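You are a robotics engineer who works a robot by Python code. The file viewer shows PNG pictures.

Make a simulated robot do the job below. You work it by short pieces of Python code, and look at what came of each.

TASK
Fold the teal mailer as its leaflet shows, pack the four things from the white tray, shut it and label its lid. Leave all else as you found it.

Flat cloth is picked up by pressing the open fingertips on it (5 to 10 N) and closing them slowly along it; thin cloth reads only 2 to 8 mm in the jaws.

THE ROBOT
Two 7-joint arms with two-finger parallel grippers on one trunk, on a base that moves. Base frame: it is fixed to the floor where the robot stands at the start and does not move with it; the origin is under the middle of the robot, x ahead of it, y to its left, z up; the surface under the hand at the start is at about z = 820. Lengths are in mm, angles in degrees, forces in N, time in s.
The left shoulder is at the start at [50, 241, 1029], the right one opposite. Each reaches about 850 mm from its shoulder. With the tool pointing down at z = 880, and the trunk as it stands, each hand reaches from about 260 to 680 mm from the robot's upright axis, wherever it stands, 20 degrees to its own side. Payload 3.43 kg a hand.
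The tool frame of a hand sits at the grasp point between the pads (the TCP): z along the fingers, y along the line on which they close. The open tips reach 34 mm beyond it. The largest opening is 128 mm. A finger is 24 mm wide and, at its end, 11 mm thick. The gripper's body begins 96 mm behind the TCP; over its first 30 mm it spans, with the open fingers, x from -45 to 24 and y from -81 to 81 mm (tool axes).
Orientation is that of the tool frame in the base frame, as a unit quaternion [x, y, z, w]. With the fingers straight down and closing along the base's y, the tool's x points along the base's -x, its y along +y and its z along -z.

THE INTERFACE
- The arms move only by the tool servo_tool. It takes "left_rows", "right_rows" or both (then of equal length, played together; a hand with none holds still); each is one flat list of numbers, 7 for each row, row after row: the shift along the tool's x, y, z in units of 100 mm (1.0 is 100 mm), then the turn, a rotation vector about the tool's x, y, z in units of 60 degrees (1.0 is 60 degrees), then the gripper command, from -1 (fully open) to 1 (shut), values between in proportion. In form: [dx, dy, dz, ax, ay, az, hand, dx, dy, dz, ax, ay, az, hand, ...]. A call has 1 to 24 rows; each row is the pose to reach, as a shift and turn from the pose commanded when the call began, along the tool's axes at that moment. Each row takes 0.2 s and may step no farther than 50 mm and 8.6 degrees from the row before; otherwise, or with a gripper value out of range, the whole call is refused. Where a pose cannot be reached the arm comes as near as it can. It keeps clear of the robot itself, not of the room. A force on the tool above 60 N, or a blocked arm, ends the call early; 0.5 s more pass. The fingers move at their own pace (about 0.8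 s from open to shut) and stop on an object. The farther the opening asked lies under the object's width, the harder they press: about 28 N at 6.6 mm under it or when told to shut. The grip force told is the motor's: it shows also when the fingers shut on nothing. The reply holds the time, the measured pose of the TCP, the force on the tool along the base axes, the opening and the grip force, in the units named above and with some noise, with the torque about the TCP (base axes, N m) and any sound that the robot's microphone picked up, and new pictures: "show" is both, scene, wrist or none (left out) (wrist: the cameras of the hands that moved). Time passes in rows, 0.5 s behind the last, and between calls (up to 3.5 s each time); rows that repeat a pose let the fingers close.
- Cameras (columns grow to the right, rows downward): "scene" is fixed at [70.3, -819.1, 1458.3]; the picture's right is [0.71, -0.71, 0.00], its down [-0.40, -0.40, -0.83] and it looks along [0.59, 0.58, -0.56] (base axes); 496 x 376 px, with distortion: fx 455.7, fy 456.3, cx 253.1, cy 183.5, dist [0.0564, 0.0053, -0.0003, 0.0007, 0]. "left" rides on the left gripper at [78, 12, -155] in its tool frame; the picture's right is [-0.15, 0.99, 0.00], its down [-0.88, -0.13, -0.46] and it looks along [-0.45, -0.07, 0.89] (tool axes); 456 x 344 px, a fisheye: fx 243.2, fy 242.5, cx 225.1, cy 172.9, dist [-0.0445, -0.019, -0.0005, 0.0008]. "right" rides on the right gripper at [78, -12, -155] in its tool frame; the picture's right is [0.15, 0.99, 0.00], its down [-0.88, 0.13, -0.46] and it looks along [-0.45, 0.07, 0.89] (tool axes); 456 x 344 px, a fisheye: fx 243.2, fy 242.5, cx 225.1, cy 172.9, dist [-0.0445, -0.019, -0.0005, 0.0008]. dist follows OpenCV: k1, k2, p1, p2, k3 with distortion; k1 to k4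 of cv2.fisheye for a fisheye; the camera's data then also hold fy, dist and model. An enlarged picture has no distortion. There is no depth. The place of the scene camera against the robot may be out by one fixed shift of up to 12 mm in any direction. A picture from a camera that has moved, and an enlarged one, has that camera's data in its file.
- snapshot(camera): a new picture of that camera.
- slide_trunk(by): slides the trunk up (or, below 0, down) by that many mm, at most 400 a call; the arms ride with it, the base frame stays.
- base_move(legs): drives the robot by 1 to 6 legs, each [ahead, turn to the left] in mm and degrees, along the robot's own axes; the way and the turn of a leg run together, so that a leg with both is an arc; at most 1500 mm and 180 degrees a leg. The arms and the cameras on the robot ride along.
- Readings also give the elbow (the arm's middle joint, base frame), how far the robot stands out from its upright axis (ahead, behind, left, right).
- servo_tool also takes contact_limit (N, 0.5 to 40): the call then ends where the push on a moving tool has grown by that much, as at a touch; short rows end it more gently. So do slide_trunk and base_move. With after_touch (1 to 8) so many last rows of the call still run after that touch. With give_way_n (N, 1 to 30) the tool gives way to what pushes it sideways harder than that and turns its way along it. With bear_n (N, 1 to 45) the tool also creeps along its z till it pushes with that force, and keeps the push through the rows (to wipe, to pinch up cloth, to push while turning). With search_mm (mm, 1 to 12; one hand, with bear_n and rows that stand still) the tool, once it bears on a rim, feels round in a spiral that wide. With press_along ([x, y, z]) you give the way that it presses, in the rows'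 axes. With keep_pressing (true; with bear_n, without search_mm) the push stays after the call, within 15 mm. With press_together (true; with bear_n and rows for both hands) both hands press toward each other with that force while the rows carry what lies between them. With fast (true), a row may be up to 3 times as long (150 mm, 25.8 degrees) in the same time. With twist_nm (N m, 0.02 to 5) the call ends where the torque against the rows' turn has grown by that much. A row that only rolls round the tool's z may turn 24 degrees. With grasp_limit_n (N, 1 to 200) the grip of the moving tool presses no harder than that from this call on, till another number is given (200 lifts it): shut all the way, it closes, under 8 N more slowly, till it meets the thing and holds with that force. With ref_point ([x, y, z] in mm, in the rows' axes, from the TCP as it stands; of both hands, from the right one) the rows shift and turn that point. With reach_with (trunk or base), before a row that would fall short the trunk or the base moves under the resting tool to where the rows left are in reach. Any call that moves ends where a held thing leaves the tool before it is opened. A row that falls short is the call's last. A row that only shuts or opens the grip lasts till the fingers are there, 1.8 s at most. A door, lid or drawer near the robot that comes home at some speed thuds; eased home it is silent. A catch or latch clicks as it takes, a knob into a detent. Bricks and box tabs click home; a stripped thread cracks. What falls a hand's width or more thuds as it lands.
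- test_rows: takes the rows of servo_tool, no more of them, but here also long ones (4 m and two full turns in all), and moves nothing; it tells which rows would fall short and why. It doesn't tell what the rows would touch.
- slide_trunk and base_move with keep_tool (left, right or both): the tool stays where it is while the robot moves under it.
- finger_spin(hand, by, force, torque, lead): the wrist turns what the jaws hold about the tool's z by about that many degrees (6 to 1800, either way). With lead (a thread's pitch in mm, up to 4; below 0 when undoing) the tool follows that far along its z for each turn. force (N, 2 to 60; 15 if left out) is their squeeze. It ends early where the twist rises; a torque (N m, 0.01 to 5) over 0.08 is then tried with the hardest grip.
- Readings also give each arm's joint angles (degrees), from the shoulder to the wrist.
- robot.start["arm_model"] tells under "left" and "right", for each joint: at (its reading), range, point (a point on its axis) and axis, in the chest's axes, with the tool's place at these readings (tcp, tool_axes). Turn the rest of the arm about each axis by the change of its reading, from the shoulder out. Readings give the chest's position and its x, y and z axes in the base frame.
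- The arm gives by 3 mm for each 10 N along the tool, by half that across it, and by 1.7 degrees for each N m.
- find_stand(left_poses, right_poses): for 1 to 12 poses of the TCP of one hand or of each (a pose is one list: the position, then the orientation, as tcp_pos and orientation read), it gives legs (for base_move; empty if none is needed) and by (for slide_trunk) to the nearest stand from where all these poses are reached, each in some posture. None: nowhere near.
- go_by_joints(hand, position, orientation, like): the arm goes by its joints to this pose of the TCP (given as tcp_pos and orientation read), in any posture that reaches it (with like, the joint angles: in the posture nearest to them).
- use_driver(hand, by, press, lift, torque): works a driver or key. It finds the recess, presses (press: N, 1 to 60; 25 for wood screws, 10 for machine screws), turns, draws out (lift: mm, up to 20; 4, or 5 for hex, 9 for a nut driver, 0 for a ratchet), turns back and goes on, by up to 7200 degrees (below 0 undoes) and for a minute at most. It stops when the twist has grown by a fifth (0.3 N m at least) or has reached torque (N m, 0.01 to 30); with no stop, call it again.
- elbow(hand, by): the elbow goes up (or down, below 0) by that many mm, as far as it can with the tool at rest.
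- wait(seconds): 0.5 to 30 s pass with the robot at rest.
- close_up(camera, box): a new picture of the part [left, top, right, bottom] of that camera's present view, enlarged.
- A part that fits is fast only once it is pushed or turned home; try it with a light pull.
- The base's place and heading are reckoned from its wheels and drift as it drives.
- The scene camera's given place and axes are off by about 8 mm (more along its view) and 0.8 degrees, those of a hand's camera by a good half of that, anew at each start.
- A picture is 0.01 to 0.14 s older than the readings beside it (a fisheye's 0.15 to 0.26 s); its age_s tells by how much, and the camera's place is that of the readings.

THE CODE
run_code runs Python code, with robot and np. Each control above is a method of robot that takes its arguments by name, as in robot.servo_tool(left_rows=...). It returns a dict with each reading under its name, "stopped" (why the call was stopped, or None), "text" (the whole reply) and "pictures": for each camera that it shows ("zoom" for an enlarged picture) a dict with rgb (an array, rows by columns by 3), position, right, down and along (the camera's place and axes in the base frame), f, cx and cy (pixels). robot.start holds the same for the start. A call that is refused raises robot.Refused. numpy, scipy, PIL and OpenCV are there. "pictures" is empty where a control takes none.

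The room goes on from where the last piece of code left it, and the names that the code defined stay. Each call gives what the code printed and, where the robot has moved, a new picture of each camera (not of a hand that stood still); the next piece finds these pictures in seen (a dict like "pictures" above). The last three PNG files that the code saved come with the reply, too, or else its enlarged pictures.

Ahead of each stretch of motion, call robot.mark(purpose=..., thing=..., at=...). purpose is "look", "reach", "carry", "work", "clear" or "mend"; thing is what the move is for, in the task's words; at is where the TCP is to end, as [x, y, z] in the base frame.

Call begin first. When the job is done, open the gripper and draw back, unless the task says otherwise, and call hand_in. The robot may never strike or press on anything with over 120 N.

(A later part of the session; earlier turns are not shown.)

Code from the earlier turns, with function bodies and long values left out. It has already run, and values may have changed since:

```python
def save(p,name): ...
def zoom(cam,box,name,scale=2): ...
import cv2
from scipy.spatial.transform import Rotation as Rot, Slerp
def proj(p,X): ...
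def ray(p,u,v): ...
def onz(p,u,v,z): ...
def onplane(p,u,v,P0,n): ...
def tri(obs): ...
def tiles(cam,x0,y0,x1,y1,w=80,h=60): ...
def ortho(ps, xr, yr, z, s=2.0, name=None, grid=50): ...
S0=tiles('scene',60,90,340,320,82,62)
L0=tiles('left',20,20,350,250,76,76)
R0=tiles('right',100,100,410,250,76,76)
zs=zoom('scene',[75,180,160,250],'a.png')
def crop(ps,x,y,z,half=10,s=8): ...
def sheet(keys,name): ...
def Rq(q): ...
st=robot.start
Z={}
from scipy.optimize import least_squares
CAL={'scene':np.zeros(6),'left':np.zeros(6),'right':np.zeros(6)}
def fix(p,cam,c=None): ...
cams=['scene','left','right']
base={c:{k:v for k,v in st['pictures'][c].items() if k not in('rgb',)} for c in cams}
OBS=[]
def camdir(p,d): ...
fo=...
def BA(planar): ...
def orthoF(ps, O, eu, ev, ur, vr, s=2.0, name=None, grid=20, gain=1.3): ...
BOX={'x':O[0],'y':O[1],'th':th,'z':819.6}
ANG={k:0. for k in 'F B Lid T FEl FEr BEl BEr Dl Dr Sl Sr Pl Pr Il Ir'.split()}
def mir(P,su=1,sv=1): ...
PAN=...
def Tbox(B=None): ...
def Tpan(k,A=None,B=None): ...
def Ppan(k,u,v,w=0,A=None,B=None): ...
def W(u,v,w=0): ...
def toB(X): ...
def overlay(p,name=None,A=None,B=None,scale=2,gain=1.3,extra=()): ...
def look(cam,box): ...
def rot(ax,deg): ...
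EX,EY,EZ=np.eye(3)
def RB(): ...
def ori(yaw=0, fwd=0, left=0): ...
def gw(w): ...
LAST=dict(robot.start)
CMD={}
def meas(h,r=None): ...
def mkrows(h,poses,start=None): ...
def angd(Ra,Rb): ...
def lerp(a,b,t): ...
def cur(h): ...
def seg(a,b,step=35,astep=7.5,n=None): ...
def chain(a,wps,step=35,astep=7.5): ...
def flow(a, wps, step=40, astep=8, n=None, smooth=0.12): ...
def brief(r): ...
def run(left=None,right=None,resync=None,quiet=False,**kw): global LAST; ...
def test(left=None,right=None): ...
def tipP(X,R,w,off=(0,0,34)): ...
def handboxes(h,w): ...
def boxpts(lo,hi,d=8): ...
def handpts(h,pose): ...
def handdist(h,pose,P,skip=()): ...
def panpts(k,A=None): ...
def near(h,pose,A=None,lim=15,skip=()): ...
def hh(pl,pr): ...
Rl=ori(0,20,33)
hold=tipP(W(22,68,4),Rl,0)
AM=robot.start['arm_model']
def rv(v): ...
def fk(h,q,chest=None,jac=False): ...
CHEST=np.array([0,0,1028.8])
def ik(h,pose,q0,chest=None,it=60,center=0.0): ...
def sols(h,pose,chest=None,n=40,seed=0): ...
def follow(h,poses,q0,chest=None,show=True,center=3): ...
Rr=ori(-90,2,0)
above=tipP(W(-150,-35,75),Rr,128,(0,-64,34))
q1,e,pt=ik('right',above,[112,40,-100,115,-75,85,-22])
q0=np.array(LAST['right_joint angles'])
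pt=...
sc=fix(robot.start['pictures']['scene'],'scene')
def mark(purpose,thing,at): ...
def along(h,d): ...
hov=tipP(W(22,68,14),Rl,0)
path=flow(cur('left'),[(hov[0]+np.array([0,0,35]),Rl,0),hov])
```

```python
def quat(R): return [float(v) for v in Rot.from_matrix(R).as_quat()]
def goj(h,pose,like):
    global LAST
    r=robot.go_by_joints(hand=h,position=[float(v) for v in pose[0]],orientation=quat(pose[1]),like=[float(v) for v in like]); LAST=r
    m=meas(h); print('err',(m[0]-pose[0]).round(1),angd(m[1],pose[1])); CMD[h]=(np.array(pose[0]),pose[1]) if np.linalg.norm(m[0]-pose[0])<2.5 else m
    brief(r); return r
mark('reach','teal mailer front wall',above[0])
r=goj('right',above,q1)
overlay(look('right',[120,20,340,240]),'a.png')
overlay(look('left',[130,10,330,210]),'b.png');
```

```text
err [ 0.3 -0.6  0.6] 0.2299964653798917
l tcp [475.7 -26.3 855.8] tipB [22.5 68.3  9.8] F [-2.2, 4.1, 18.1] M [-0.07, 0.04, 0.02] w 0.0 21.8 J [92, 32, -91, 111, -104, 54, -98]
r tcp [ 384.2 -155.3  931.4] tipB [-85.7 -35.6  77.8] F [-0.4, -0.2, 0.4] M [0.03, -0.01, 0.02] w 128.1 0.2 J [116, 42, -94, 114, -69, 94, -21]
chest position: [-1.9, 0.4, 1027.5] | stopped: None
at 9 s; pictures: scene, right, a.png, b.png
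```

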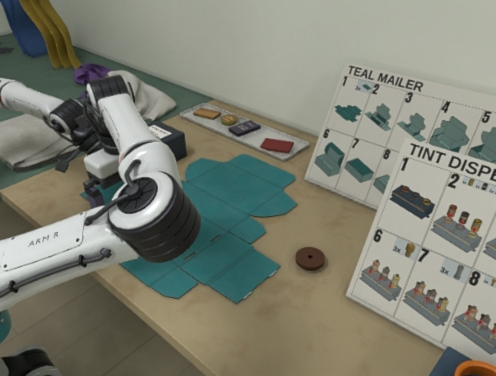

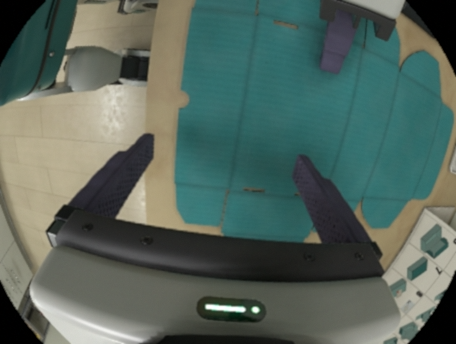

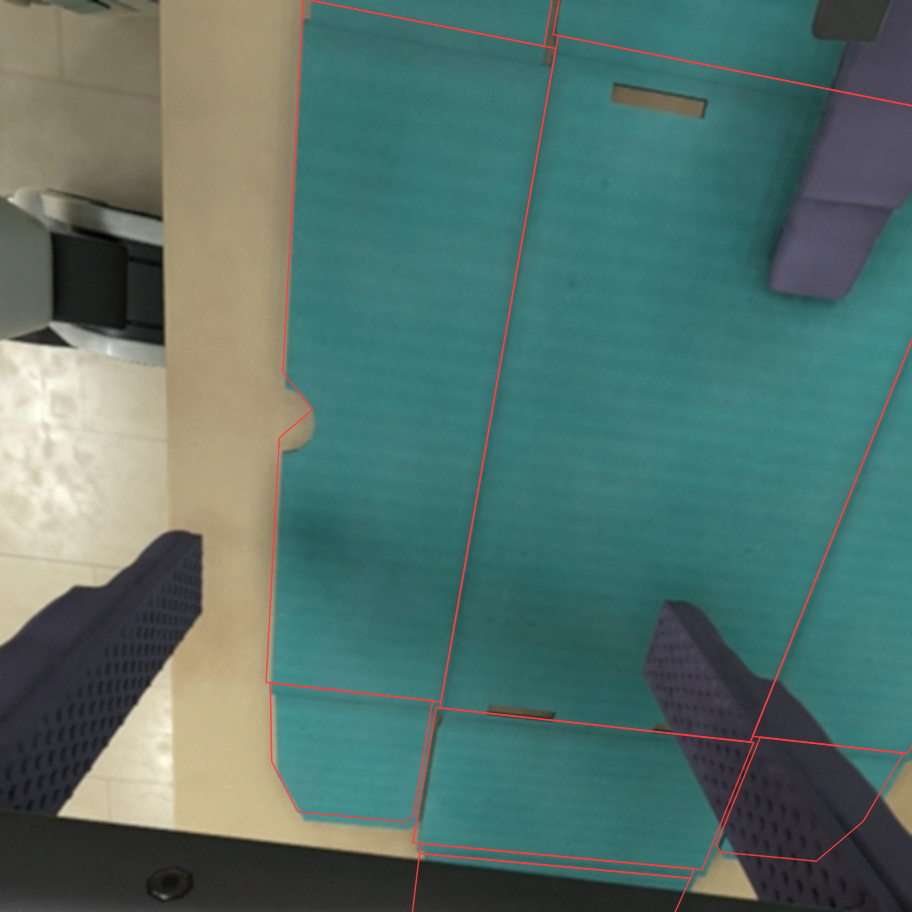

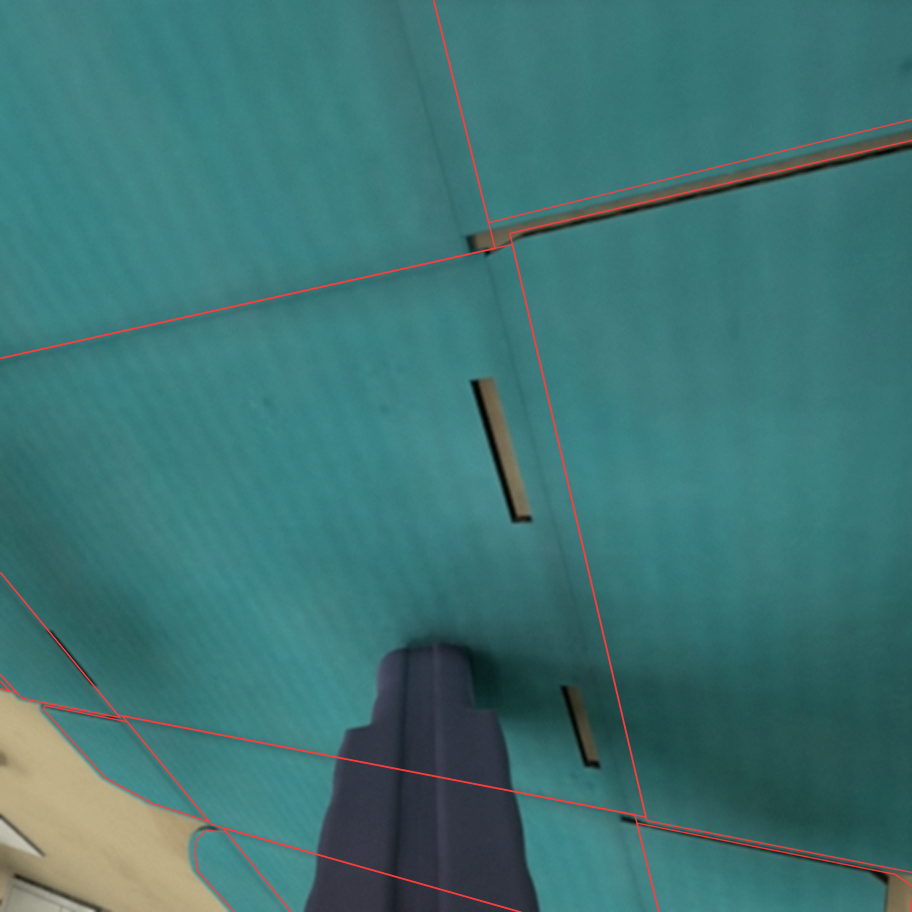

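```python
def tealmap(p):
    if 'teal' not in p:
        f=cv2.GaussianBlur(p['rgb'].astype(np.float32),(0,0),0.8); p['teal']=(f[...,1]+f[...,2])/2-f[...,0]
        p['purp']=((f[...,2]>f[...,1]+3)&(f[...,0]>f[...,1]-4)).astype(np.float32)
    return p['teal']
def samp(M,uv): return cv2.remap(M,uv[...,0].astype(np.float32),uv[...,1].astype(np.float32),cv2.INTER_LINEAR)
EDG=[]  # panel, point uv, outward normal uv, tangent
def addedge(k,a,b,n):
    a=np.array(a,float); b=np.array(b,float); L=np.linalg.norm(b-a); t=(b-a)/L; nn=np.array([t[1],-t[0]]); nn*=np.sign(nn@np.array(n))
    for s in np.linspace(3,L-3,max(2,int(L/12))): EDG.append((k,a+t*s,nn,t))
for n,s in(('l',1),('r',-1)):
    addedge('F',(-141.7,14*s),(-141.7,108*s),(-1,0))
    for su,k in((-1,'FE'),(1,'BE')):
        addedge(k+n,(78*su,175*s),(124*su,175*s),(0,s)); addedge(k+n,(124.5*su,175*s),(137.5*su,149*s),(su,s))
        addedge('I'+n,(66.5*su,193*s),(63.3*su,264*s),(su,0))
        addedge('base',(22.3*su,104.3*s),(50.7*su,104.3*s),(0,s))
    addedge('FE'+n,(-137.5,149*s),(-140,112*s),(-1,0))
    addedge('I'+n,(-22,264*s),(22,264*s),(0,s))
    addedge('D'+n,(247.5,165.5*s),(201.5,165.5*s),(0,s)); addedge('D'+n,(270,102*s),(247.5,165.5*s),(1,0))
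    addedge('T',(280,97.3*s),(320,97.3*s),(0,s))
addedge('T',(343.5,-72),(343.5,72),(1,0))
def findedges(raw,cam,rng=6,A=None,B=None,only=None):
    out=[]; TP={k:Tpan(k,A,B) for k in PAN}
    for p0 in raw:
        tealmap(p0); p=fix(p0,cam); H,Wd=p['rgb'].shape[:2]
        for k,a,n,t in EDG:
            if only and k not in only: continue
            ss=np.linspace(-rng,rng,49); Q=np.c_[a+ss[:,None]*n,np.full(49,0.75),np.ones(49)]@TP[k].T
            uv=proj(p,Q[:,:3])
            if not np.isfinite(uv).all() or uv.min()<3 or uv[:,0].max()>Wd-4 or uv[:,1].max()>H-4: continue
            v=samp(p['teal'],uv[None])[0]; pu=samp(p['purp'],uv[None])[0]
            if v[:4].min()<25 or v.min()>-8 or pu.mean()>0.15: continue
            thr=v[:4].mean()*0.35; i=np.argmax(v<thr); f=(v[i-1]-thr)/(v[i-1]-v[i]); u=uv[i-1]+(uv[i]-uv[i-1])*f
            out.append((k,a,t,camdir(p,ray(p,*u))))
    return out
def strip(p): return {k:p[k] for k in('position','right','down','along')}
R1=tiles('right',130,0,456,250,90,90); L1=tiles('left',50,0,456,230,90,90)
VIEWS=[('scene',S0,0),('left',L0,0),('right',R0,0),('left',L1,1),('right',R1,1)]
FOBS=[o for o in OBS if not isinstance(o[2],str)]
def mkB(v,z): return {'x':v[0],'y':v[1],'th':v[2],'z':z}
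xb=np.r_[CAL['scene'],CAL['left'],CAL['right'],BOX['z'],BOX['x'],BOX['y'],BOX['th'],0,0,0,np.zeros(6*len(VIEWS))]
def edgeres(q,E,TP):
    M=np.stack([q['right'],q['down'],q['along']],1); r=[]
    for k,a,t,d in E:
        T=TP[k]; X=T[:3,:3]@np.array([a[0],a[1],0.75])+T[:3,3]; tt=T[:3,:3]@np.array([t[0],t[1],0]); dw=M@d
        n=np.cross(dw,tt); r.append((X-q['position'])@n/np.linalg.norm(n))
    return r
def vfix(p,e):
    q=dict(p); R=Rot.from_rotvec(np.radians(e[3:])).as_matrix(); q['position']=p['position']+e[:3]
    for k in('right','down','along'): q[k]=R@p[k]
    return q
for rng in(8,3):
    Bs=[mkB(xb[19:22],xb[18]),mkB(xb[19:22]+xb[22:25],xb[18])]
    EE=[findedges(raw,c,rng,None,Bs[b]) for c,raw,b in VIEWS]; print([len(e) for e in EE])
    def res(x):
        C={c:x[6*i:6*i+6] for i,c in enumerate(cams)}; Bs=[mkB(x[19:22],x[18]),mkB(x[19:22]+x[22:25],x[18])]
        TPs=[{k:Tpan(k,None,B) for k in PAN} for B in Bs]; r=[]
        for j,((c,raw,b),E) in enumerate(zip(VIEWS,EE)):
            q=vfix(fix(strip(raw[0]),c,C[c]),x[25+6*j:31+6*j]); r+=[v/0.6 for v in edgeres(q,E,TPs[b])]
        for c,p,k,d,s in FOBS:
            q=fix(p,c,C[c]); r+=list((camdir(q,k-q['position'])-d)/s)
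        r+=list(C['scene']/np.array([9,9,12,.6,.6,.6]))
        for h in('left','right'): r+=list(C[h]/np.array([3,3,4,.4,.4,.4]))
        r+=list(x[22:25]/np.array([.7,.7,.2])); r+=list(x[25:]/np.tile([.4,.4,.4,.08,.08,.08],len(VIEWS))); r.append((x[18]-819.0)/0.7)
        return np.array(r)
    s=least_squares(res,xb,loss='soft_l1'); xb=s.x; print(s.cost,xb[:18].reshape(3,6).round(2),xb[18:25].round(2),xb[25:].reshape(-1,6).round(2))
    for i,c in enumerate(cams): CAL[c]=xb[6*i:6*i+6].copy()
BOX.update(mkB(xb[19:22]+xb[22:25],xb[18]))
overlay(look('right',[120,20,340,240]),'a.png')
overlay(look('left',[130,10,330,210]),'b.png');
```

```text
[171, 155, 81, 113, 149]
48.857897198151974 [[-8.82  5.45 -4.    0.45 -1.37  0.35]
 [-0.46  0.67  0.33 -0.09  0.37 -0.2 ]
 [ 1.44 -0.07 -7.21  0.3  -0.7  -0.17]] [ 8.1920e+02  4.6932e+02 -1.1488e+02  3.6900e+00  6.7000e-01 -3.9000e+00
  2.0000e-01] [[ 0.05 -0.09 -0.09 -0.09 -0.01 -0.05]
 [ 0.09 -0.32 -0.33 -0.02 -0.05 -0.03]
 [ 0.02  0.11  0.21  0.    0.01  0.06]
 [-0.2   0.51  0.2  -0.01  0.08  0.03]
 [ 0.02 -0.09 -0.08 -0.02 -0.   -0.07]]
[127, 163, 95, 116, 153]
43.55678434956014 [[-7.36  6.16 -4.47  0.48 -1.44  0.42]
 [-0.43  0.56  0.35 -0.11  0.36 -0.17]
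 [ 1.47 -0.09 -7.21  0.3  -0.7  -0.15]] [ 8.1923e+02  4.6930e+02 -1.1489e+02  3.6700e+00  7.3000e-01 -3.9400e+00
  2.1000e-01] [[ 0.06 -0.08 -0.08 -0.07 -0.01 -0.05]
 [ 0.1  -0.31 -0.35 -0.02 -0.04 -0.02]
 [ 0.01  0.1   0.26  0.01  0.01  0.05]
 [-0.24  0.45  0.2  -0.    0.06  0.02]
 [ 0.04 -0.08 -0.13 -0.02 -0.   -0.07]]
at 9 s; pictures: a.png, b.png
```

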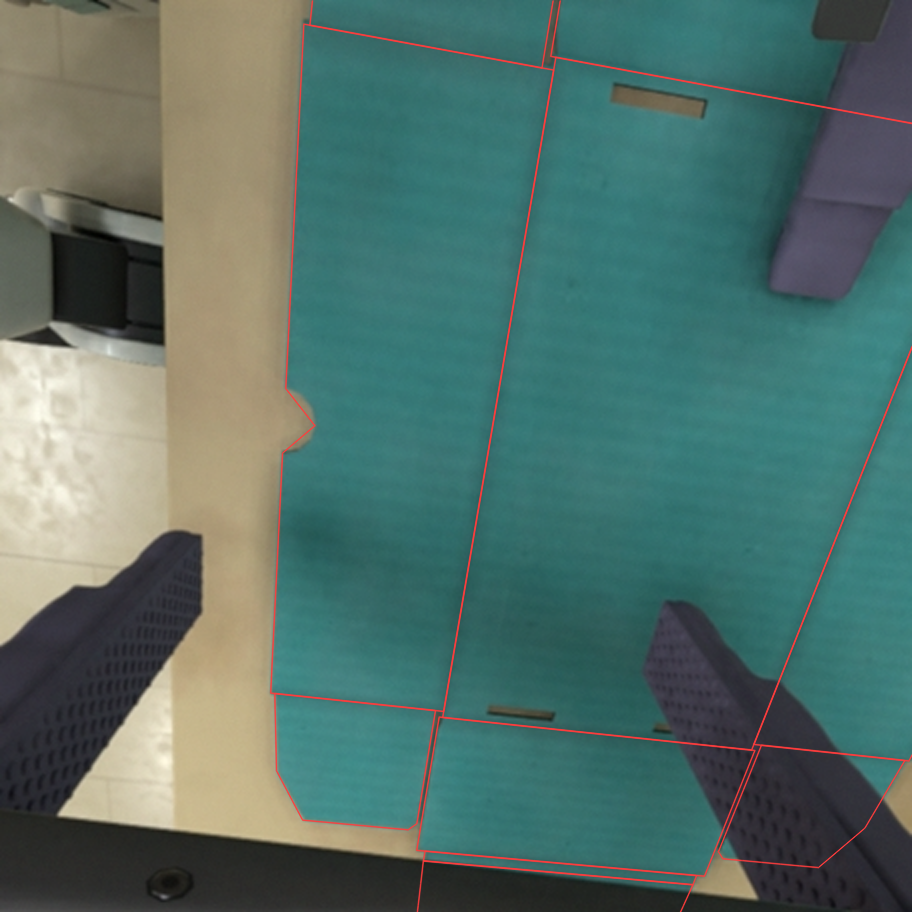

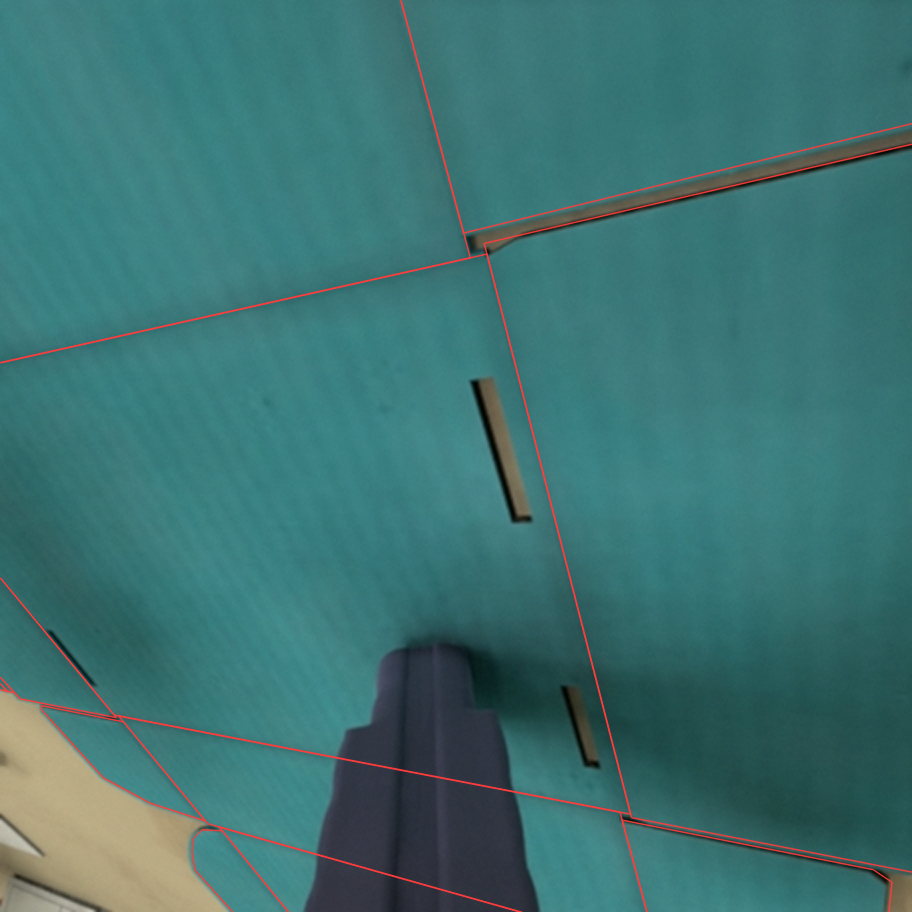

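```python
def fitbox(views,free=('x','y','th'),rngs=(6,3),only=None,apply=True):
    B=dict(BOX)
    for rng in rngs:
        EE=[findedges(raw,c,rng,None,B,only) for c,raw in views]
        def res(x):
            Bx=dict(B); Bx.update(zip(free,x)); TP={k:Tpan(k,None,Bx) for k in PAN}; r=[]
            for (c,raw),E in zip(views,EE): r+=edgeres(fix(strip(raw[0]),c),E,TP)
            return np.array(r+[0.01*(Bx[k]-BOX[k]) for k in free])
        s=least_squares(res,[B[k] for k in free],loss='soft_l1',f_scale=0.5); B.update(zip(free,s.x))
    print([len(e) for e in EE],{k:round(float(v),2) for k,v in B.items()},'rms',np.sqrt(np.mean(s.fun**2)).round(2))
    if apply: BOX.update(B)
    return B
S1=tiles('scene',140,140,310,320,82,62)
fitbox([('scene',S1)],apply=False); fitbox([('scene',S0)],apply=False); fitbox([('right',R1)],apply=False); fitbox([('left',L1)],apply=False); print(BOX)
```

```text
[102] {'x': 469.95, 'y': -114.64, 'th': 3.75, 'z': 819.23} rms 0.31
[174] {'x': 469.13, 'y': -112.55, 'th': 3.68, 'z': 819.23} rms 0.41
[150] {'x': 470.09, 'y': -118.48, 'th': 3.95, 'z': 819.23} rms 0.16
[125] {'x': 470.35, 'y': -119.34, 'th': 3.85, 'z': 819.23} rms 0.18
{'x': np.float64(470.03682732921635), 'y': np.float64(-118.82351465209179), 'th': np.float64(3.8767256686041254), 'z': np.float64(819.2319596930249)}
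at 9 s; pictures: 158_zoom.png, 159_zoom.png, 160_zoom.png
```

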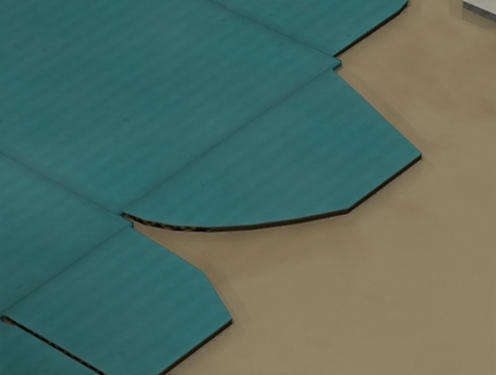

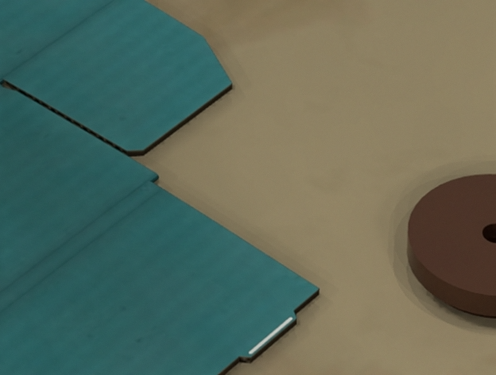

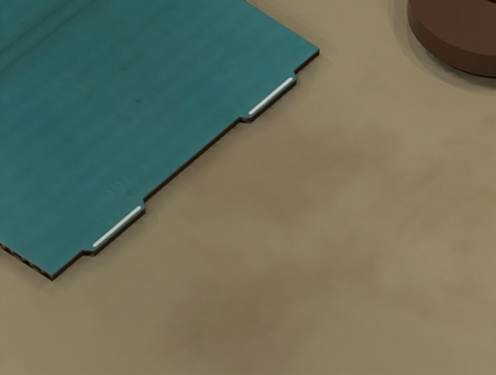

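```python
BOX.update(x=470.1,y=-118.5,th=3.92)
Rr=ori(-90,2,0); offF=(0,-64,34)
p1=tipP(W(-145,-35,2.0),Rr,128,offF)
mark('reach','teal mailer front wall',p1[0]-EZ*3)
r=run(right=flow(cur('right'),[p1],step=25))
p2=tipP(W(-145,-35,-3.0),Rr,128,offF)
r=run(right=seg(cur('right'),p2,n=7),contact_limit=1.5)
def padB(h,off,r=None): p,R=meas(h,r); return toB(p+R@np.asarray(off,float))
print(padB('right',offF),padB('right',(0,64,34)))
zoom('right',[120,110,190,180],'a.png');
```

```text
right err [ 0.  -0.1 -0.4] 0.23
l tcp [475.7 -26.3 855.8] tipB [21.8 72.6 10.2] F [-2.3, 2.6, 17.4] M [-0.06, 0.06, -0.05] w 0.0 21.6 J [92, 32, -91, 111, -104, 54, -98]
r tcp [ 390.5 -159.1  857. ] tipB [-80.9 -35.1   3.8] F [-0.2, -0.2, -0.5] M [-0.04, 0.0, 0.01] w 128.1 0.0 J [109, 44, -99, 118, -78, 86, -21]
right joints allow a turn about the tool's z of: [210.0, -150.0]|chest position: [-1.9, 0.4, 1027.6] | stopped: None
l tcp [475.7 -26.3 855.8] tipB [21.8 72.6 10.2] F [-2.5, 4.0, 18.2] M [-0.1, 0.09, 0.01] w 0.0 20.8 J [92, 32, -91, 111, -104, 54, -98]
r tcp [ 390.2 -159.4  857.5] tipB [-81.3 -35.3   4.3] F [-0.5, 0.2, 0.4] M [-0.01, 0.04, -0.03] w 128.0 0.1 J [109, 44, -99, 118, -78, 86, -21]
right joints allow a turn about the tool's z of: [210.0, -150.0]|chest position: [-1.9, 0.4, 1027.5]|stopped in row 3 (right hand): the force on the tool changed by as much as was asked; the commanded pose now lies on the row's line, as far along as the tool got | stopped: stopped in row 3 (right hand): the force on the tool changed by as much as was asked; the commanded pose now lies on the row's line, as far along as the tool got
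[-145.21307103  -35.34459997    1.93324772] [-17.30002178 -35.23169518   6.64908099]
at 12 s; pictures: scene, right, a.png
```

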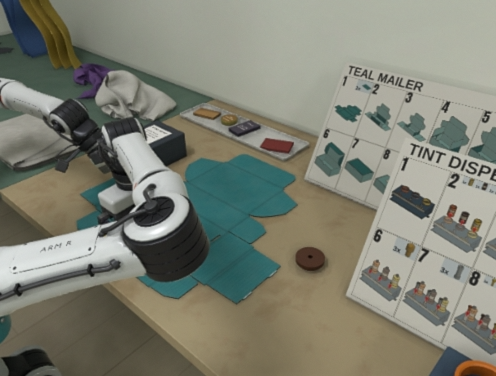

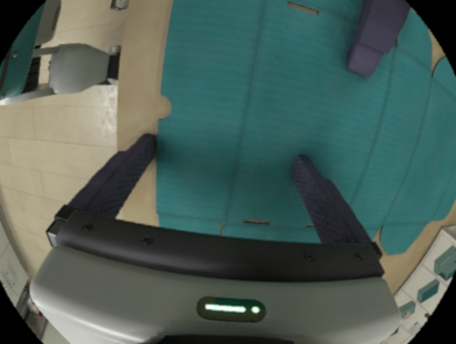

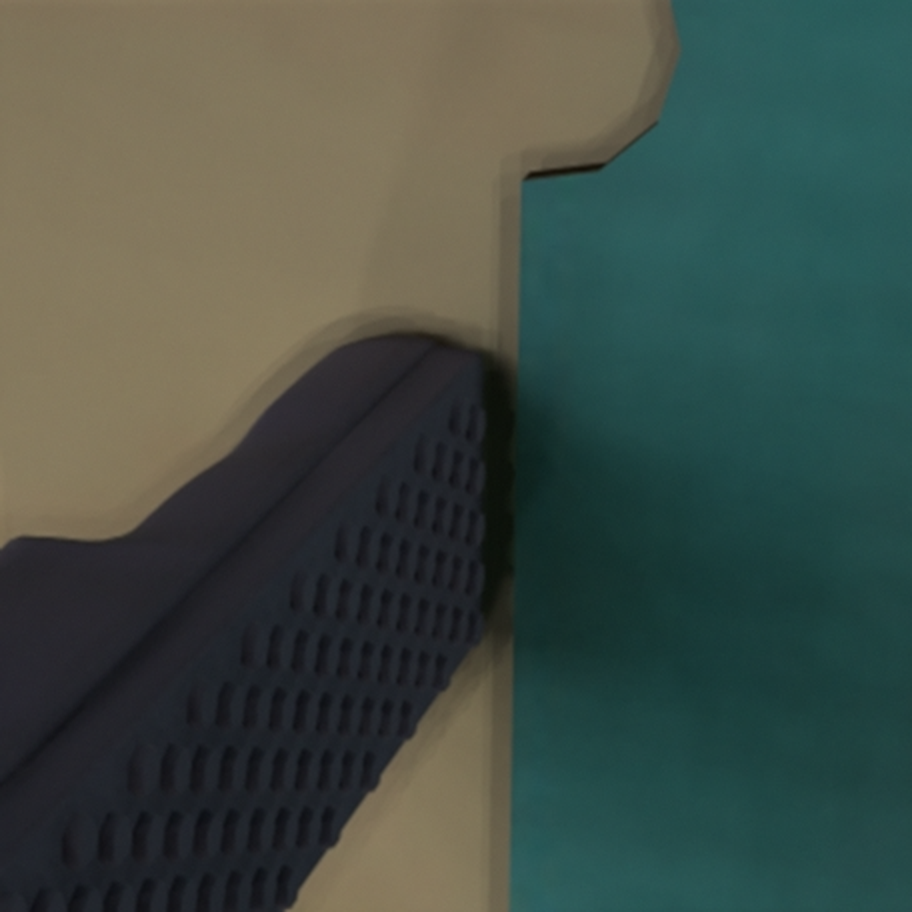

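```python
mark('work','teal mailer front wall',cur('right')[0])
r=run(right=[cur('right')]*5,bear_n=2.5)
print(padB('right',offF)); print(r['text'])
```

```text
l tcp [475.7 -26.3 855.8] tipB [21.8 72.6 10.2] F [-1.5, 2.7, 17.5] M [-0.11, 0.03, -0.07] w 0.0 21.5 J [92, 32, -91, 111, -104, 54, -98]
r tcp [ 390.4 -159.4  857.1] tipB [-81.2 -35.3   3.9] F [-0.6, -1.0, 1.9] M [-0.01, 0.18, -0.01] w 128.1 0.1 J [109, 44, -99, 118, -78, 86, -21]
right joints allow a turn about the tool's z of: [210.0, -150.0]|chest position: [-2.0, 0.4, 1027.6] | stopped: None
[-145.16875735  -35.40299753    1.80247191]
clock: 13.1
left_tcp_pos: [475.7, -26.3, 855.8]
left_orientation: [0.02, 0.942, -0.282, 0.181]
left_contact_force: [-1.5, 2.7, 17.5]
left_mean force: [-2.38, 3.34, 18.03]
left_still pressing with: 18
left_torque: [-0.11, 0.03, -0.07]
left_gripper_width: 0.0
left_finger_force: 21.5
left_joint angles: [92.3, 32.3, -90.8, 111.3, -103.9, 53.5, -98.1]
left_elbow: [324.0, 389.0, 1040.8]
right_tcp_pos: [390.4, -159.4, 857.1]
right_orientation: [0.682, 0.731, 0.012, 0.011]
right_contact_force: [-0.6, -1.0, 1.9]
right_mean force: [-0.72, -0.26, 1.94]
right_torque: [-0.01, 0.18, -0.01]
right_gripper_width: 128.1
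right_finger_force: 0.1
right_joint angles: [108.9, 43.5, -99.4, 117.6, -77.8, 86.4, -21.3]
right_elbow: [274.3, -438.8, 1102.6]
right joints allow a turn about the tool's z of: [210.0, -150.0]
trunk travel left (down, up): [-199.0, 202.0]
robot x, y, heading: [2.5, 2.1, -0.1]
stands out: [499.0, 280.0, 446.0, 503.0]
chest position: [-2.0, 0.4, 1027.6]
chest axes: [[1.0, 0.0, 0.0018], [0.0, 1.0, -0.0004], [-0.0018, 0.0004, 1.0]]
at 13 s; pictures: scene
```

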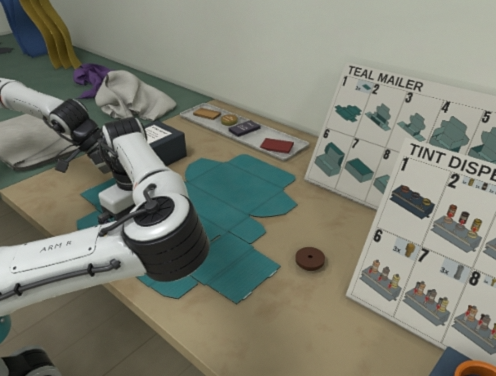

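```python
def meanF(h,r=None):
    r=r or LAST; return RB().T@np.array(r.get(h+'_mean force',r[h+'_contact_force']))
EU=RB()[:,0]; EV=RB()[:,1]
a=cur('right'); b=(a[0]+EU*3.6,a[1],128)
mark('work','teal mailer front wall',b[0])
r=run(right=seg(a,b,n=3)+[b]*2)
print(padB('right',offF),meanF('right'),meanF('left'))
zoom('right',[120,110,190,180],'a.png');
```

```text
right err [-1.1  0.2 -0.8] 0.23
l tcp [475.7 -26.3 855.8] tipB [21.8 72.6 10.2] F [-2.5, 2.6, 18.0] M [-0.06, 0.04, -0.01] w 0.0 21.7 J [92, 32, -91, 111, -104, 54, -98]
r tcp [ 392.9 -159.   856.3] tipB [-78.8 -35.1   3.1] F [-2.2, -0.7, 1.8] M [0.0, 0.23, 0.05] w 128.1 0.0 J [109, 43, -99, 117, -78, 86, -22]
right joints allow a turn about the tool's z of: [210.0, -150.0]|chest position: [-2.1, 0.4, 1027.5] | stopped: None
[-142.74861515  -35.35101356    1.1803661 ] [-2.5849022   0.01675227  2.48      ] [-1.78174877  3.39976048 17.43      ]
at 14 s; pictures: scene, a.png
```

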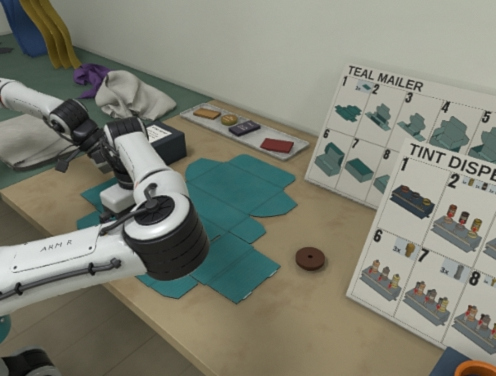

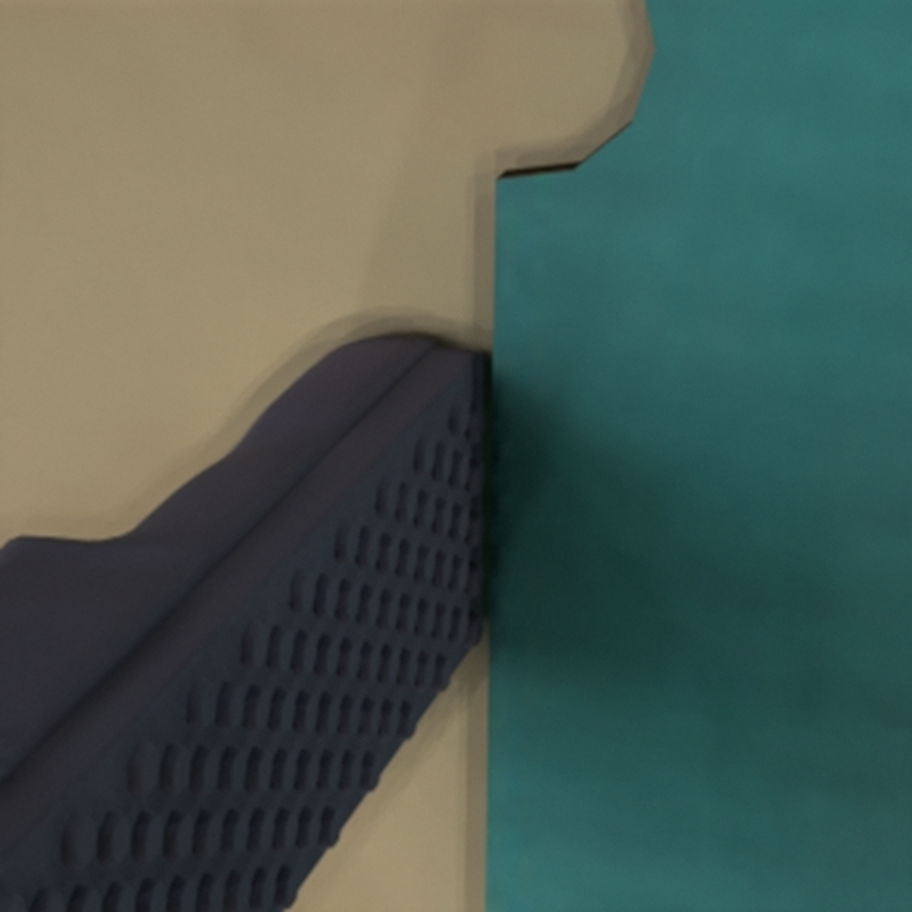

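```python
BOX['z']=820.9
a=cur('right')
def arcd(L,phi,e): # shift of an edge L from its crease; e = horizontal direction toward the crease
    return e*L*(1-np.cos(np.radians(phi)))+EZ*L*np.sin(np.radians(phi))
rows=[a]*5+[(a[0]+arcd(72.7,p,EU),a[1],128) for p in(1,3,6,9.5,13,17,21,25)]
mark('work','teal mailer front wall',rows[-1][0])
r=run(right=rows,bear_n=6,press_along=along('right',EU))
print(padB('right',offF),meanF('right'),meanF('left'))
ANG['F']=25
overlay(look('right',[110,20,290,230]),'a.png');
```

```text
l tcp [476.1 -26.5 855.8] tipB [22.3 72.4  8.5] F [-0.6, 2.6, 18.0] M [-0.07, 0.0, -0.01] w 0.0 21.5 J [92, 32, -91, 111, -104, 54, -98]
r tcp [ 406.8 -158.6  885.5] tipB [-64.6 -35.7  30.6] F [0.0, 0.1, 0.3] M [0.01, -0.02, 0.02] w 128.1 0.0 J [111, 42, -97, 113, -75, 90, -24]
right joints allow a turn about the tool's z of: [200.0, -150.0]|chest position: [-1.9, 0.4, 1027.6] | stopped: None
[-128.54754154  -35.73269854   28.17965695] [0.00683635 0.09976605 0.3       ] [-0.42085107  2.63493536 18.        ]
at 17 s; pictures: scene, right, a.png
```

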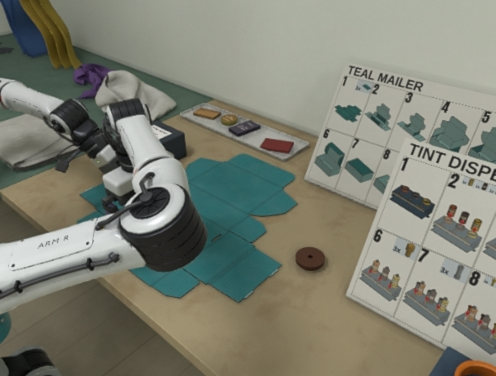

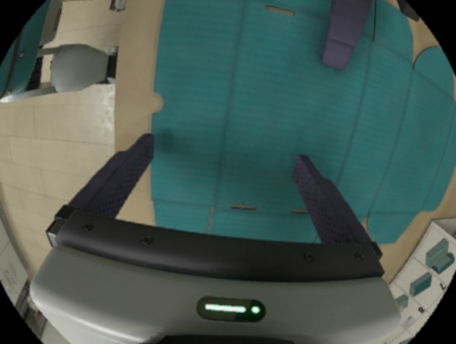

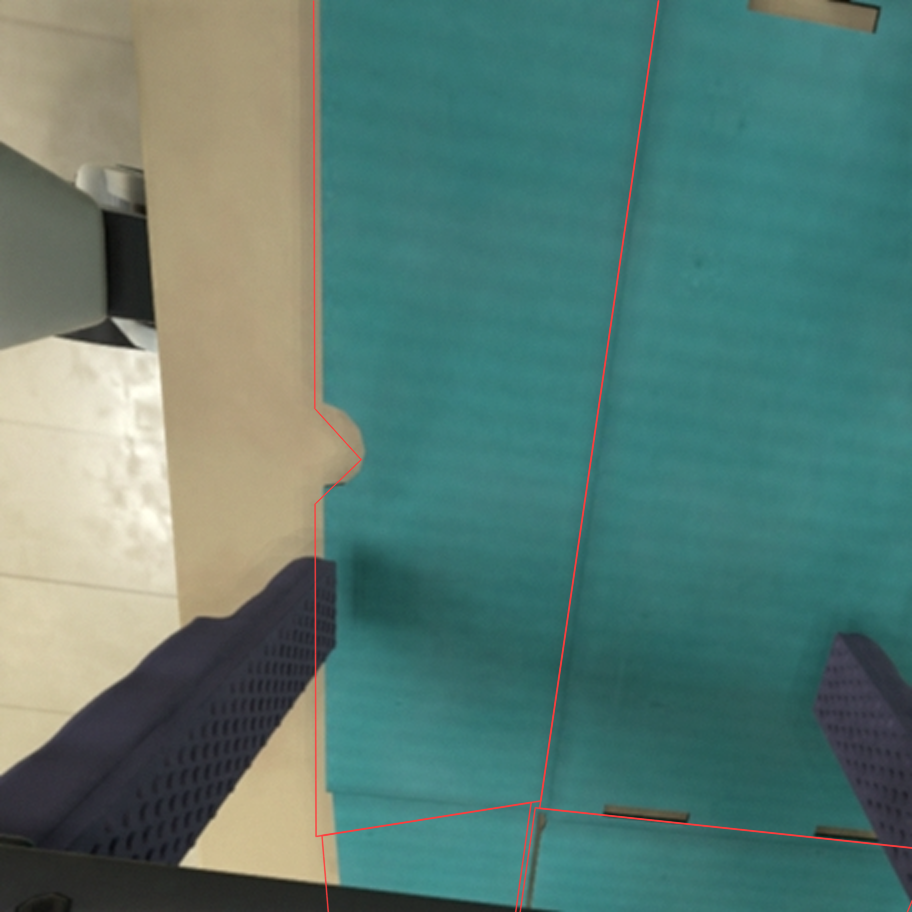

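```python
def fitang(views,free,boxfree=(),rngs=(8,3),only=None,apply=True):
    B=dict(BOX); A=dict(ANG)
    for rng in rngs:
        EE=[findedges(raw,c,rng,A,B,only) for c,raw in views]
        def unpack(x):
            Ax=dict(A); Ax.update(zip(free,x[:len(free)])); Bx=dict(B); Bx.update(zip(boxfree,x[len(free):])); return Ax,Bx
        x0=np.array([A[k] for k in free]+[B[k] for k in boxfree],float)
        def res(x):
            Ax,Bx=unpack(x); TP={k:Tpan(k,Ax,Bx) for k in PAN}; r=[]
            for (c,raw),E in zip(views,EE): r+=edgeres(fix(strip(raw[0]),c),E,TP)
            return np.r_[r,0.02*(x-x0)]
        s=least_squares(res,x0,loss='soft_l1',f_scale=0.5); A,B=unpack(s.x)
    from collections import Counter
    print(dict(Counter(e[0] for E in EE for e in E)),{k:round(float(A[k]),1) for k in free},{k:round(float(B[k]),2) for k in boxfree},'rms',np.sqrt(np.mean(s.fun**2)).round(2))
    if apply: BOX.update(B); ANG.update(A)
    return A,B
ANG['F']=0
R2=tiles('right',130,0,456,250,90,90); L2=tiles('left',50,0,456,230,90,90); S2=tiles('scene',120,140,310,320,82,62)
fitang([('right',R2)],['F'],('x','y','th','z'),apply=False)
fitang([('left',L2)],['F'],('x','y','th','z'),apply=False)
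fitang([('scene',S2)],['F'],('x','y','th'),apply=False)
overlay(look('scene',[120,235,220,310]),'a.png');
overlay(look('right',[140,160,270,250]),'b.png');
```

```text
{'F': 18, 'FEr': 3, 'base': 9, 'BEl': 10, 'Dr': 15, 'Dl': 16, 'T': 35, 'Il': 2} {'F': -0.4} {'x': 471.8, 'y': -119.93, 'th': 4.49, 'z': 823.29} rms 0.16
{'F': 9, 'FEr': 15, 'Ir': 25, 'BEr': 13, 'Dr': 8, 'base': 9, 'FEl': 10, 'Il': 25, 'BEl': 1} {'F': 0.1} {'x': 471.11, 'y': -119.04, 'th': 4.46, 'z': 819.63} rms 0.21
{'Dl': 11, 'F': 8, 'FEr': 12, 'T': 25, 'base': 3, 'BEr': 10, 'Ir': 18, 'Dr': 12} {'F': 0.4} {'x': 469.54, 'y': -116.5, 'th': 4.52} rms 0.3
at 17 s; pictures: a.png, b.png
```

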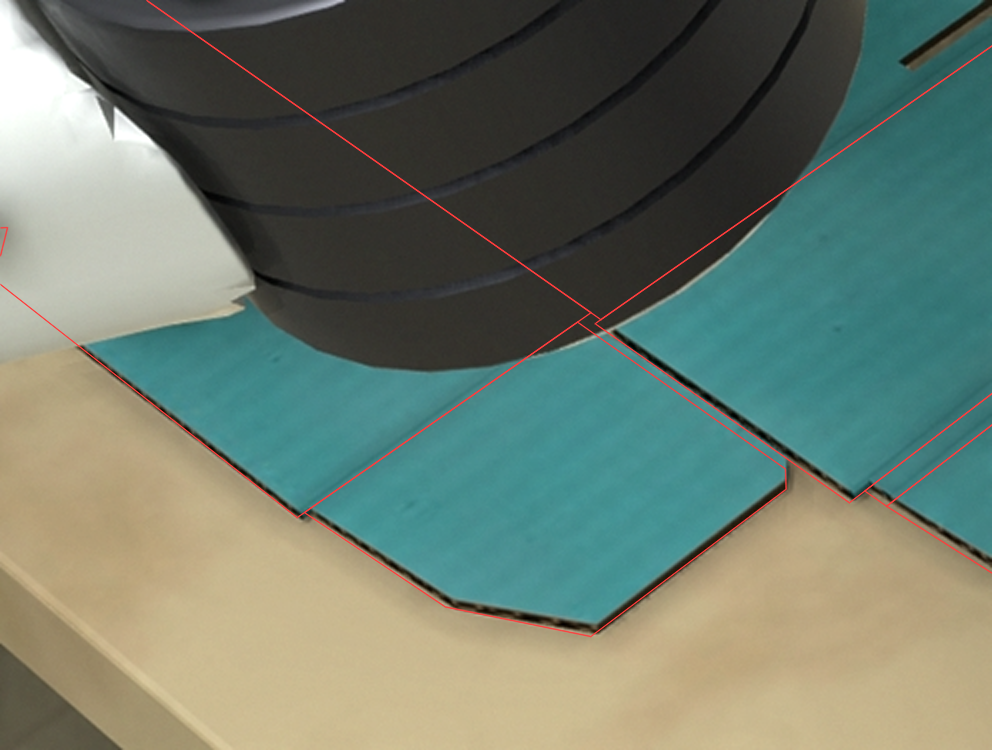

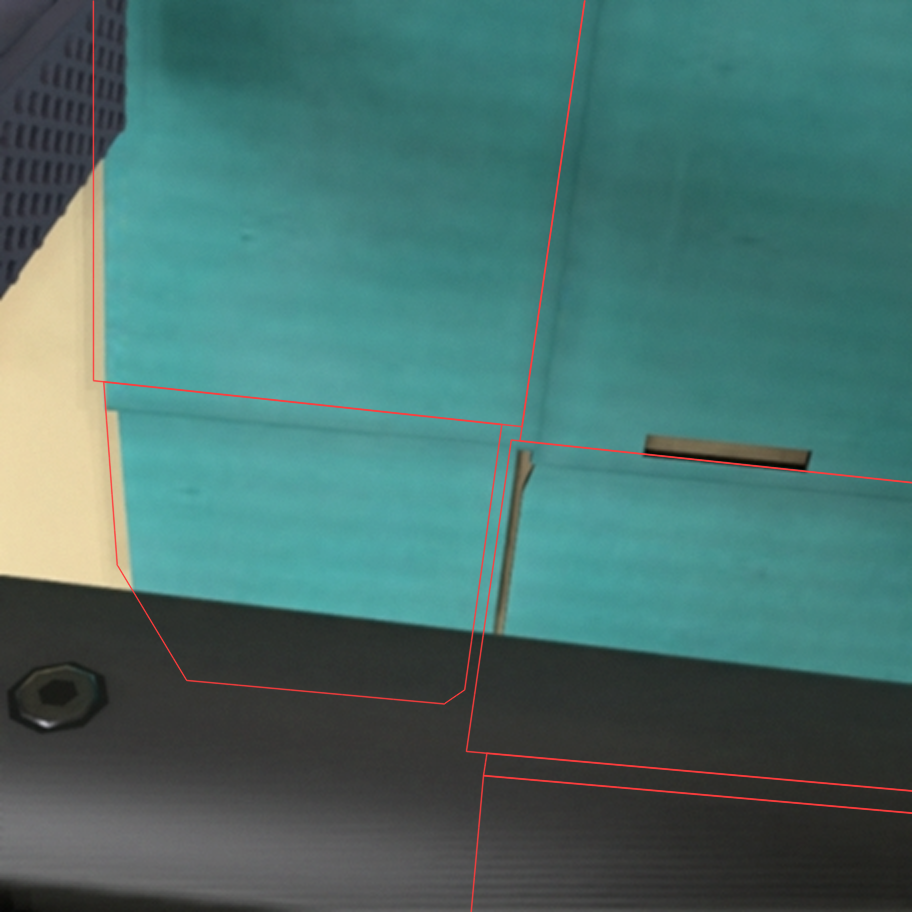

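```python
VIEWS=[('scene',S0,0),('left',L0,0),('right',R0,0),('left',L1,1),('right',R1,1),('scene',S1,1),('left',L2,2),('right',R2,2),('scene',S2,2)]
xb=np.r_[CAL['scene'],CAL['left'],CAL['right'],820.5,34,64, 469.3,-114.9,3.67, 470,-118,3.9, 471,-119,4.46,np.zeros(6*len(VIEWS))]
FO=[]
for (h,sy),o in fo.items():
    T=np.array(st[h+'_tcp_pos']); R=Rq(st[h+'_orientation'])
    for sx,u in zip((-1,1),o): FO.append((h,base[h],T,R,sx,sy,camdir(base[h],ray(Z[h,sy],*u)),0.5/215))
T=np.array(st['right_tcp_pos']); R=Rq(st['right_orientation'])
for sx,u in ((1,(204,320)),(-1,(327,260))): FO.append(('scene',base['scene'],T,R,sx,1,camdir(base['scene'],ray(zs,u[0]/2,u[1]/2)),1.2/850))
for rng in(7,3):
    Bs=[mkB(xb[21+3*i:24+3*i],xb[18]) for i in range(3)]
    EE=[findedges(raw,c,rng,None,Bs[b]) for c,raw,b in VIEWS]; print([len(e) for e in EE])
    def res(x):
        C={c:x[6*i:6*i+6] for i,c in enumerate(cams)}; Bs=[mkB(x[21+3*i:24+3*i],x[18]) for i in range(3)]
        TPs=[{k:Tpan(k,None,B) for k in PAN} for B in Bs]; r=[]
        for j,((c,raw,b),E) in enumerate(zip(VIEWS,EE)):
            q=vfix(fix(strip(raw[0]),c,C[c]),x[30+6*j:36+6*j]*(c!='scene')); r+=[v/0.6 for v in edgeres(q,E,TPs[b])]
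        for c,p,T,R,sx,sy,d,s in FO:
            q=fix(p,c,C[c]); r+=list((camdir(q,T+R@np.array([sx*11.5,sy*x[20],x[19]])-q['position'])-d)/s)
        r+=list(C['scene']/np.array([9,9,12,.6,.6,.6]))
        for h in('left','right'): r+=list(C[h]/np.array([3,3,4,.4,.4,.4]))
        r+=list(x[30:]/np.tile([.5,.5,.5,.1,.1,.1],len(VIEWS))); r+=[(x[18]-820.6)/0.7,(x[19]-34)/0.7,(x[20]-64)/0.7]
        return np.array(r)
    s=least_squares(res,xb,loss='soft_l1',max_nfev=15); xb=s.x; print(s.cost,xb[:18].reshape(3,6).round(2),xb[18:30].round(2),xb[30:].reshape(-1,6).round(2))
    for i,c in enumerate(cams): CAL[c]=xb[6*i:6*i+6].copy()
BOX.update(mkB(xb[27:30],xb[18])); print(BOX)
```

```text
[178, 156, 82, 113, 148, 106, 99, 86, 95]
71.31190638492696 [[-8.03  4.64 -5.79  0.38 -1.3   0.29]
 [-0.37  0.91 -1.01 -0.08  0.35 -0.22]
 [ 1.11 -0.31 -8.88  0.26 -0.66 -0.18]] [ 820.83   34.09   64.55  468.83 -116.01    3.72  469.35 -117.92    3.88
  470.66 -118.23    4.5 ] [[ 0.   -0.    0.   -0.    0.   -0.  ]
 [-0.05 -1.42 -0.18 -0.03 -0.06 -0.01]
 [ 0.12 -0.14  0.5  -0.09 -0.01  0.05]
 [-0.04  0.58  0.98  0.02  0.06  0.02]
 [-0.1  -0.01  0.06  0.    0.02 -0.11]
 [-0.   -0.   -0.    0.    0.   -0.  ]
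 [ 0.31  0.14 -0.05 -0.04 -0.06  0.01]
 [-0.58  0.51 -3.66  0.07  0.04 -0.01]
 [ 0.    0.    0.    0.    0.    0.  ]]
[187, 162, 92, 114, 153, 113, 104, 47, 99]
67.44439214156257 [[-8.54  4.75 -5.73  0.39 -1.28  0.3 ]
 [-0.33  0.94 -1.13 -0.07  0.34 -0.2 ]
 [ 1.31 -0.37 -9.04  0.23 -0.7  -0.2 ]] [ 820.92   34.07   64.58  468.72 -115.86    3.71  469.21 -117.77    3.86
  470.51 -118.08    4.48] [[-0.    0.    0.    0.   -0.    0.  ]
 [-0.02 -1.32 -0.24 -0.02 -0.05 -0.01]
 [ 0.05 -0.11  0.51 -0.05  0.01  0.02]
 [-0.11  0.62  1.01  0.03  0.07  0.03]
 [-0.3   0.05  0.08  0.03 -0.01 -0.13]
 [ 0.    0.    0.   -0.    0.    0.  ]
 [ 0.3   0.18 -0.09 -0.04 -0.05  0.  ]
 [-0.09  0.23 -1.7  -0.    0.07  0.02]
 [ 0.    0.    0.    0.    0.    0.  ]]
{'x': np.float64(470.513334525558), 'y': np.float64(-118.07527147848428), 'th': np.float64(4.478415657858378), 'z': np.float64(820.9237083023135)}
at 17 s; pictures: none, as the robot has not moved
```

```python
print([ (p['position'],p['along']) for p in R2[:2]], meas('right')[0]+meas('right')[1]@np.array([78,-12,-155]))
overlay(look('right',[130,0,456,250]),'a.png');
EU=RB()[:,0]; EV=RB()[:,1]
orthoF([fix(p,'right') for p in R2],W(0,0,0.75),EU,EV,(-160,200),(-160,140),3,'b.png');
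```

```text
[(array([ 383.8,  -83. , 1041.5]), array([ 0.1318, -0.4429, -0.8868])), (array([ 383.8,  -83. , 1041.5]), array([ 0.1318, -0.4429, -0.8868]))] [ 383.52746712  -82.04217233 1039.93538531]
at 17 s; pictures: a.png, b.png
```

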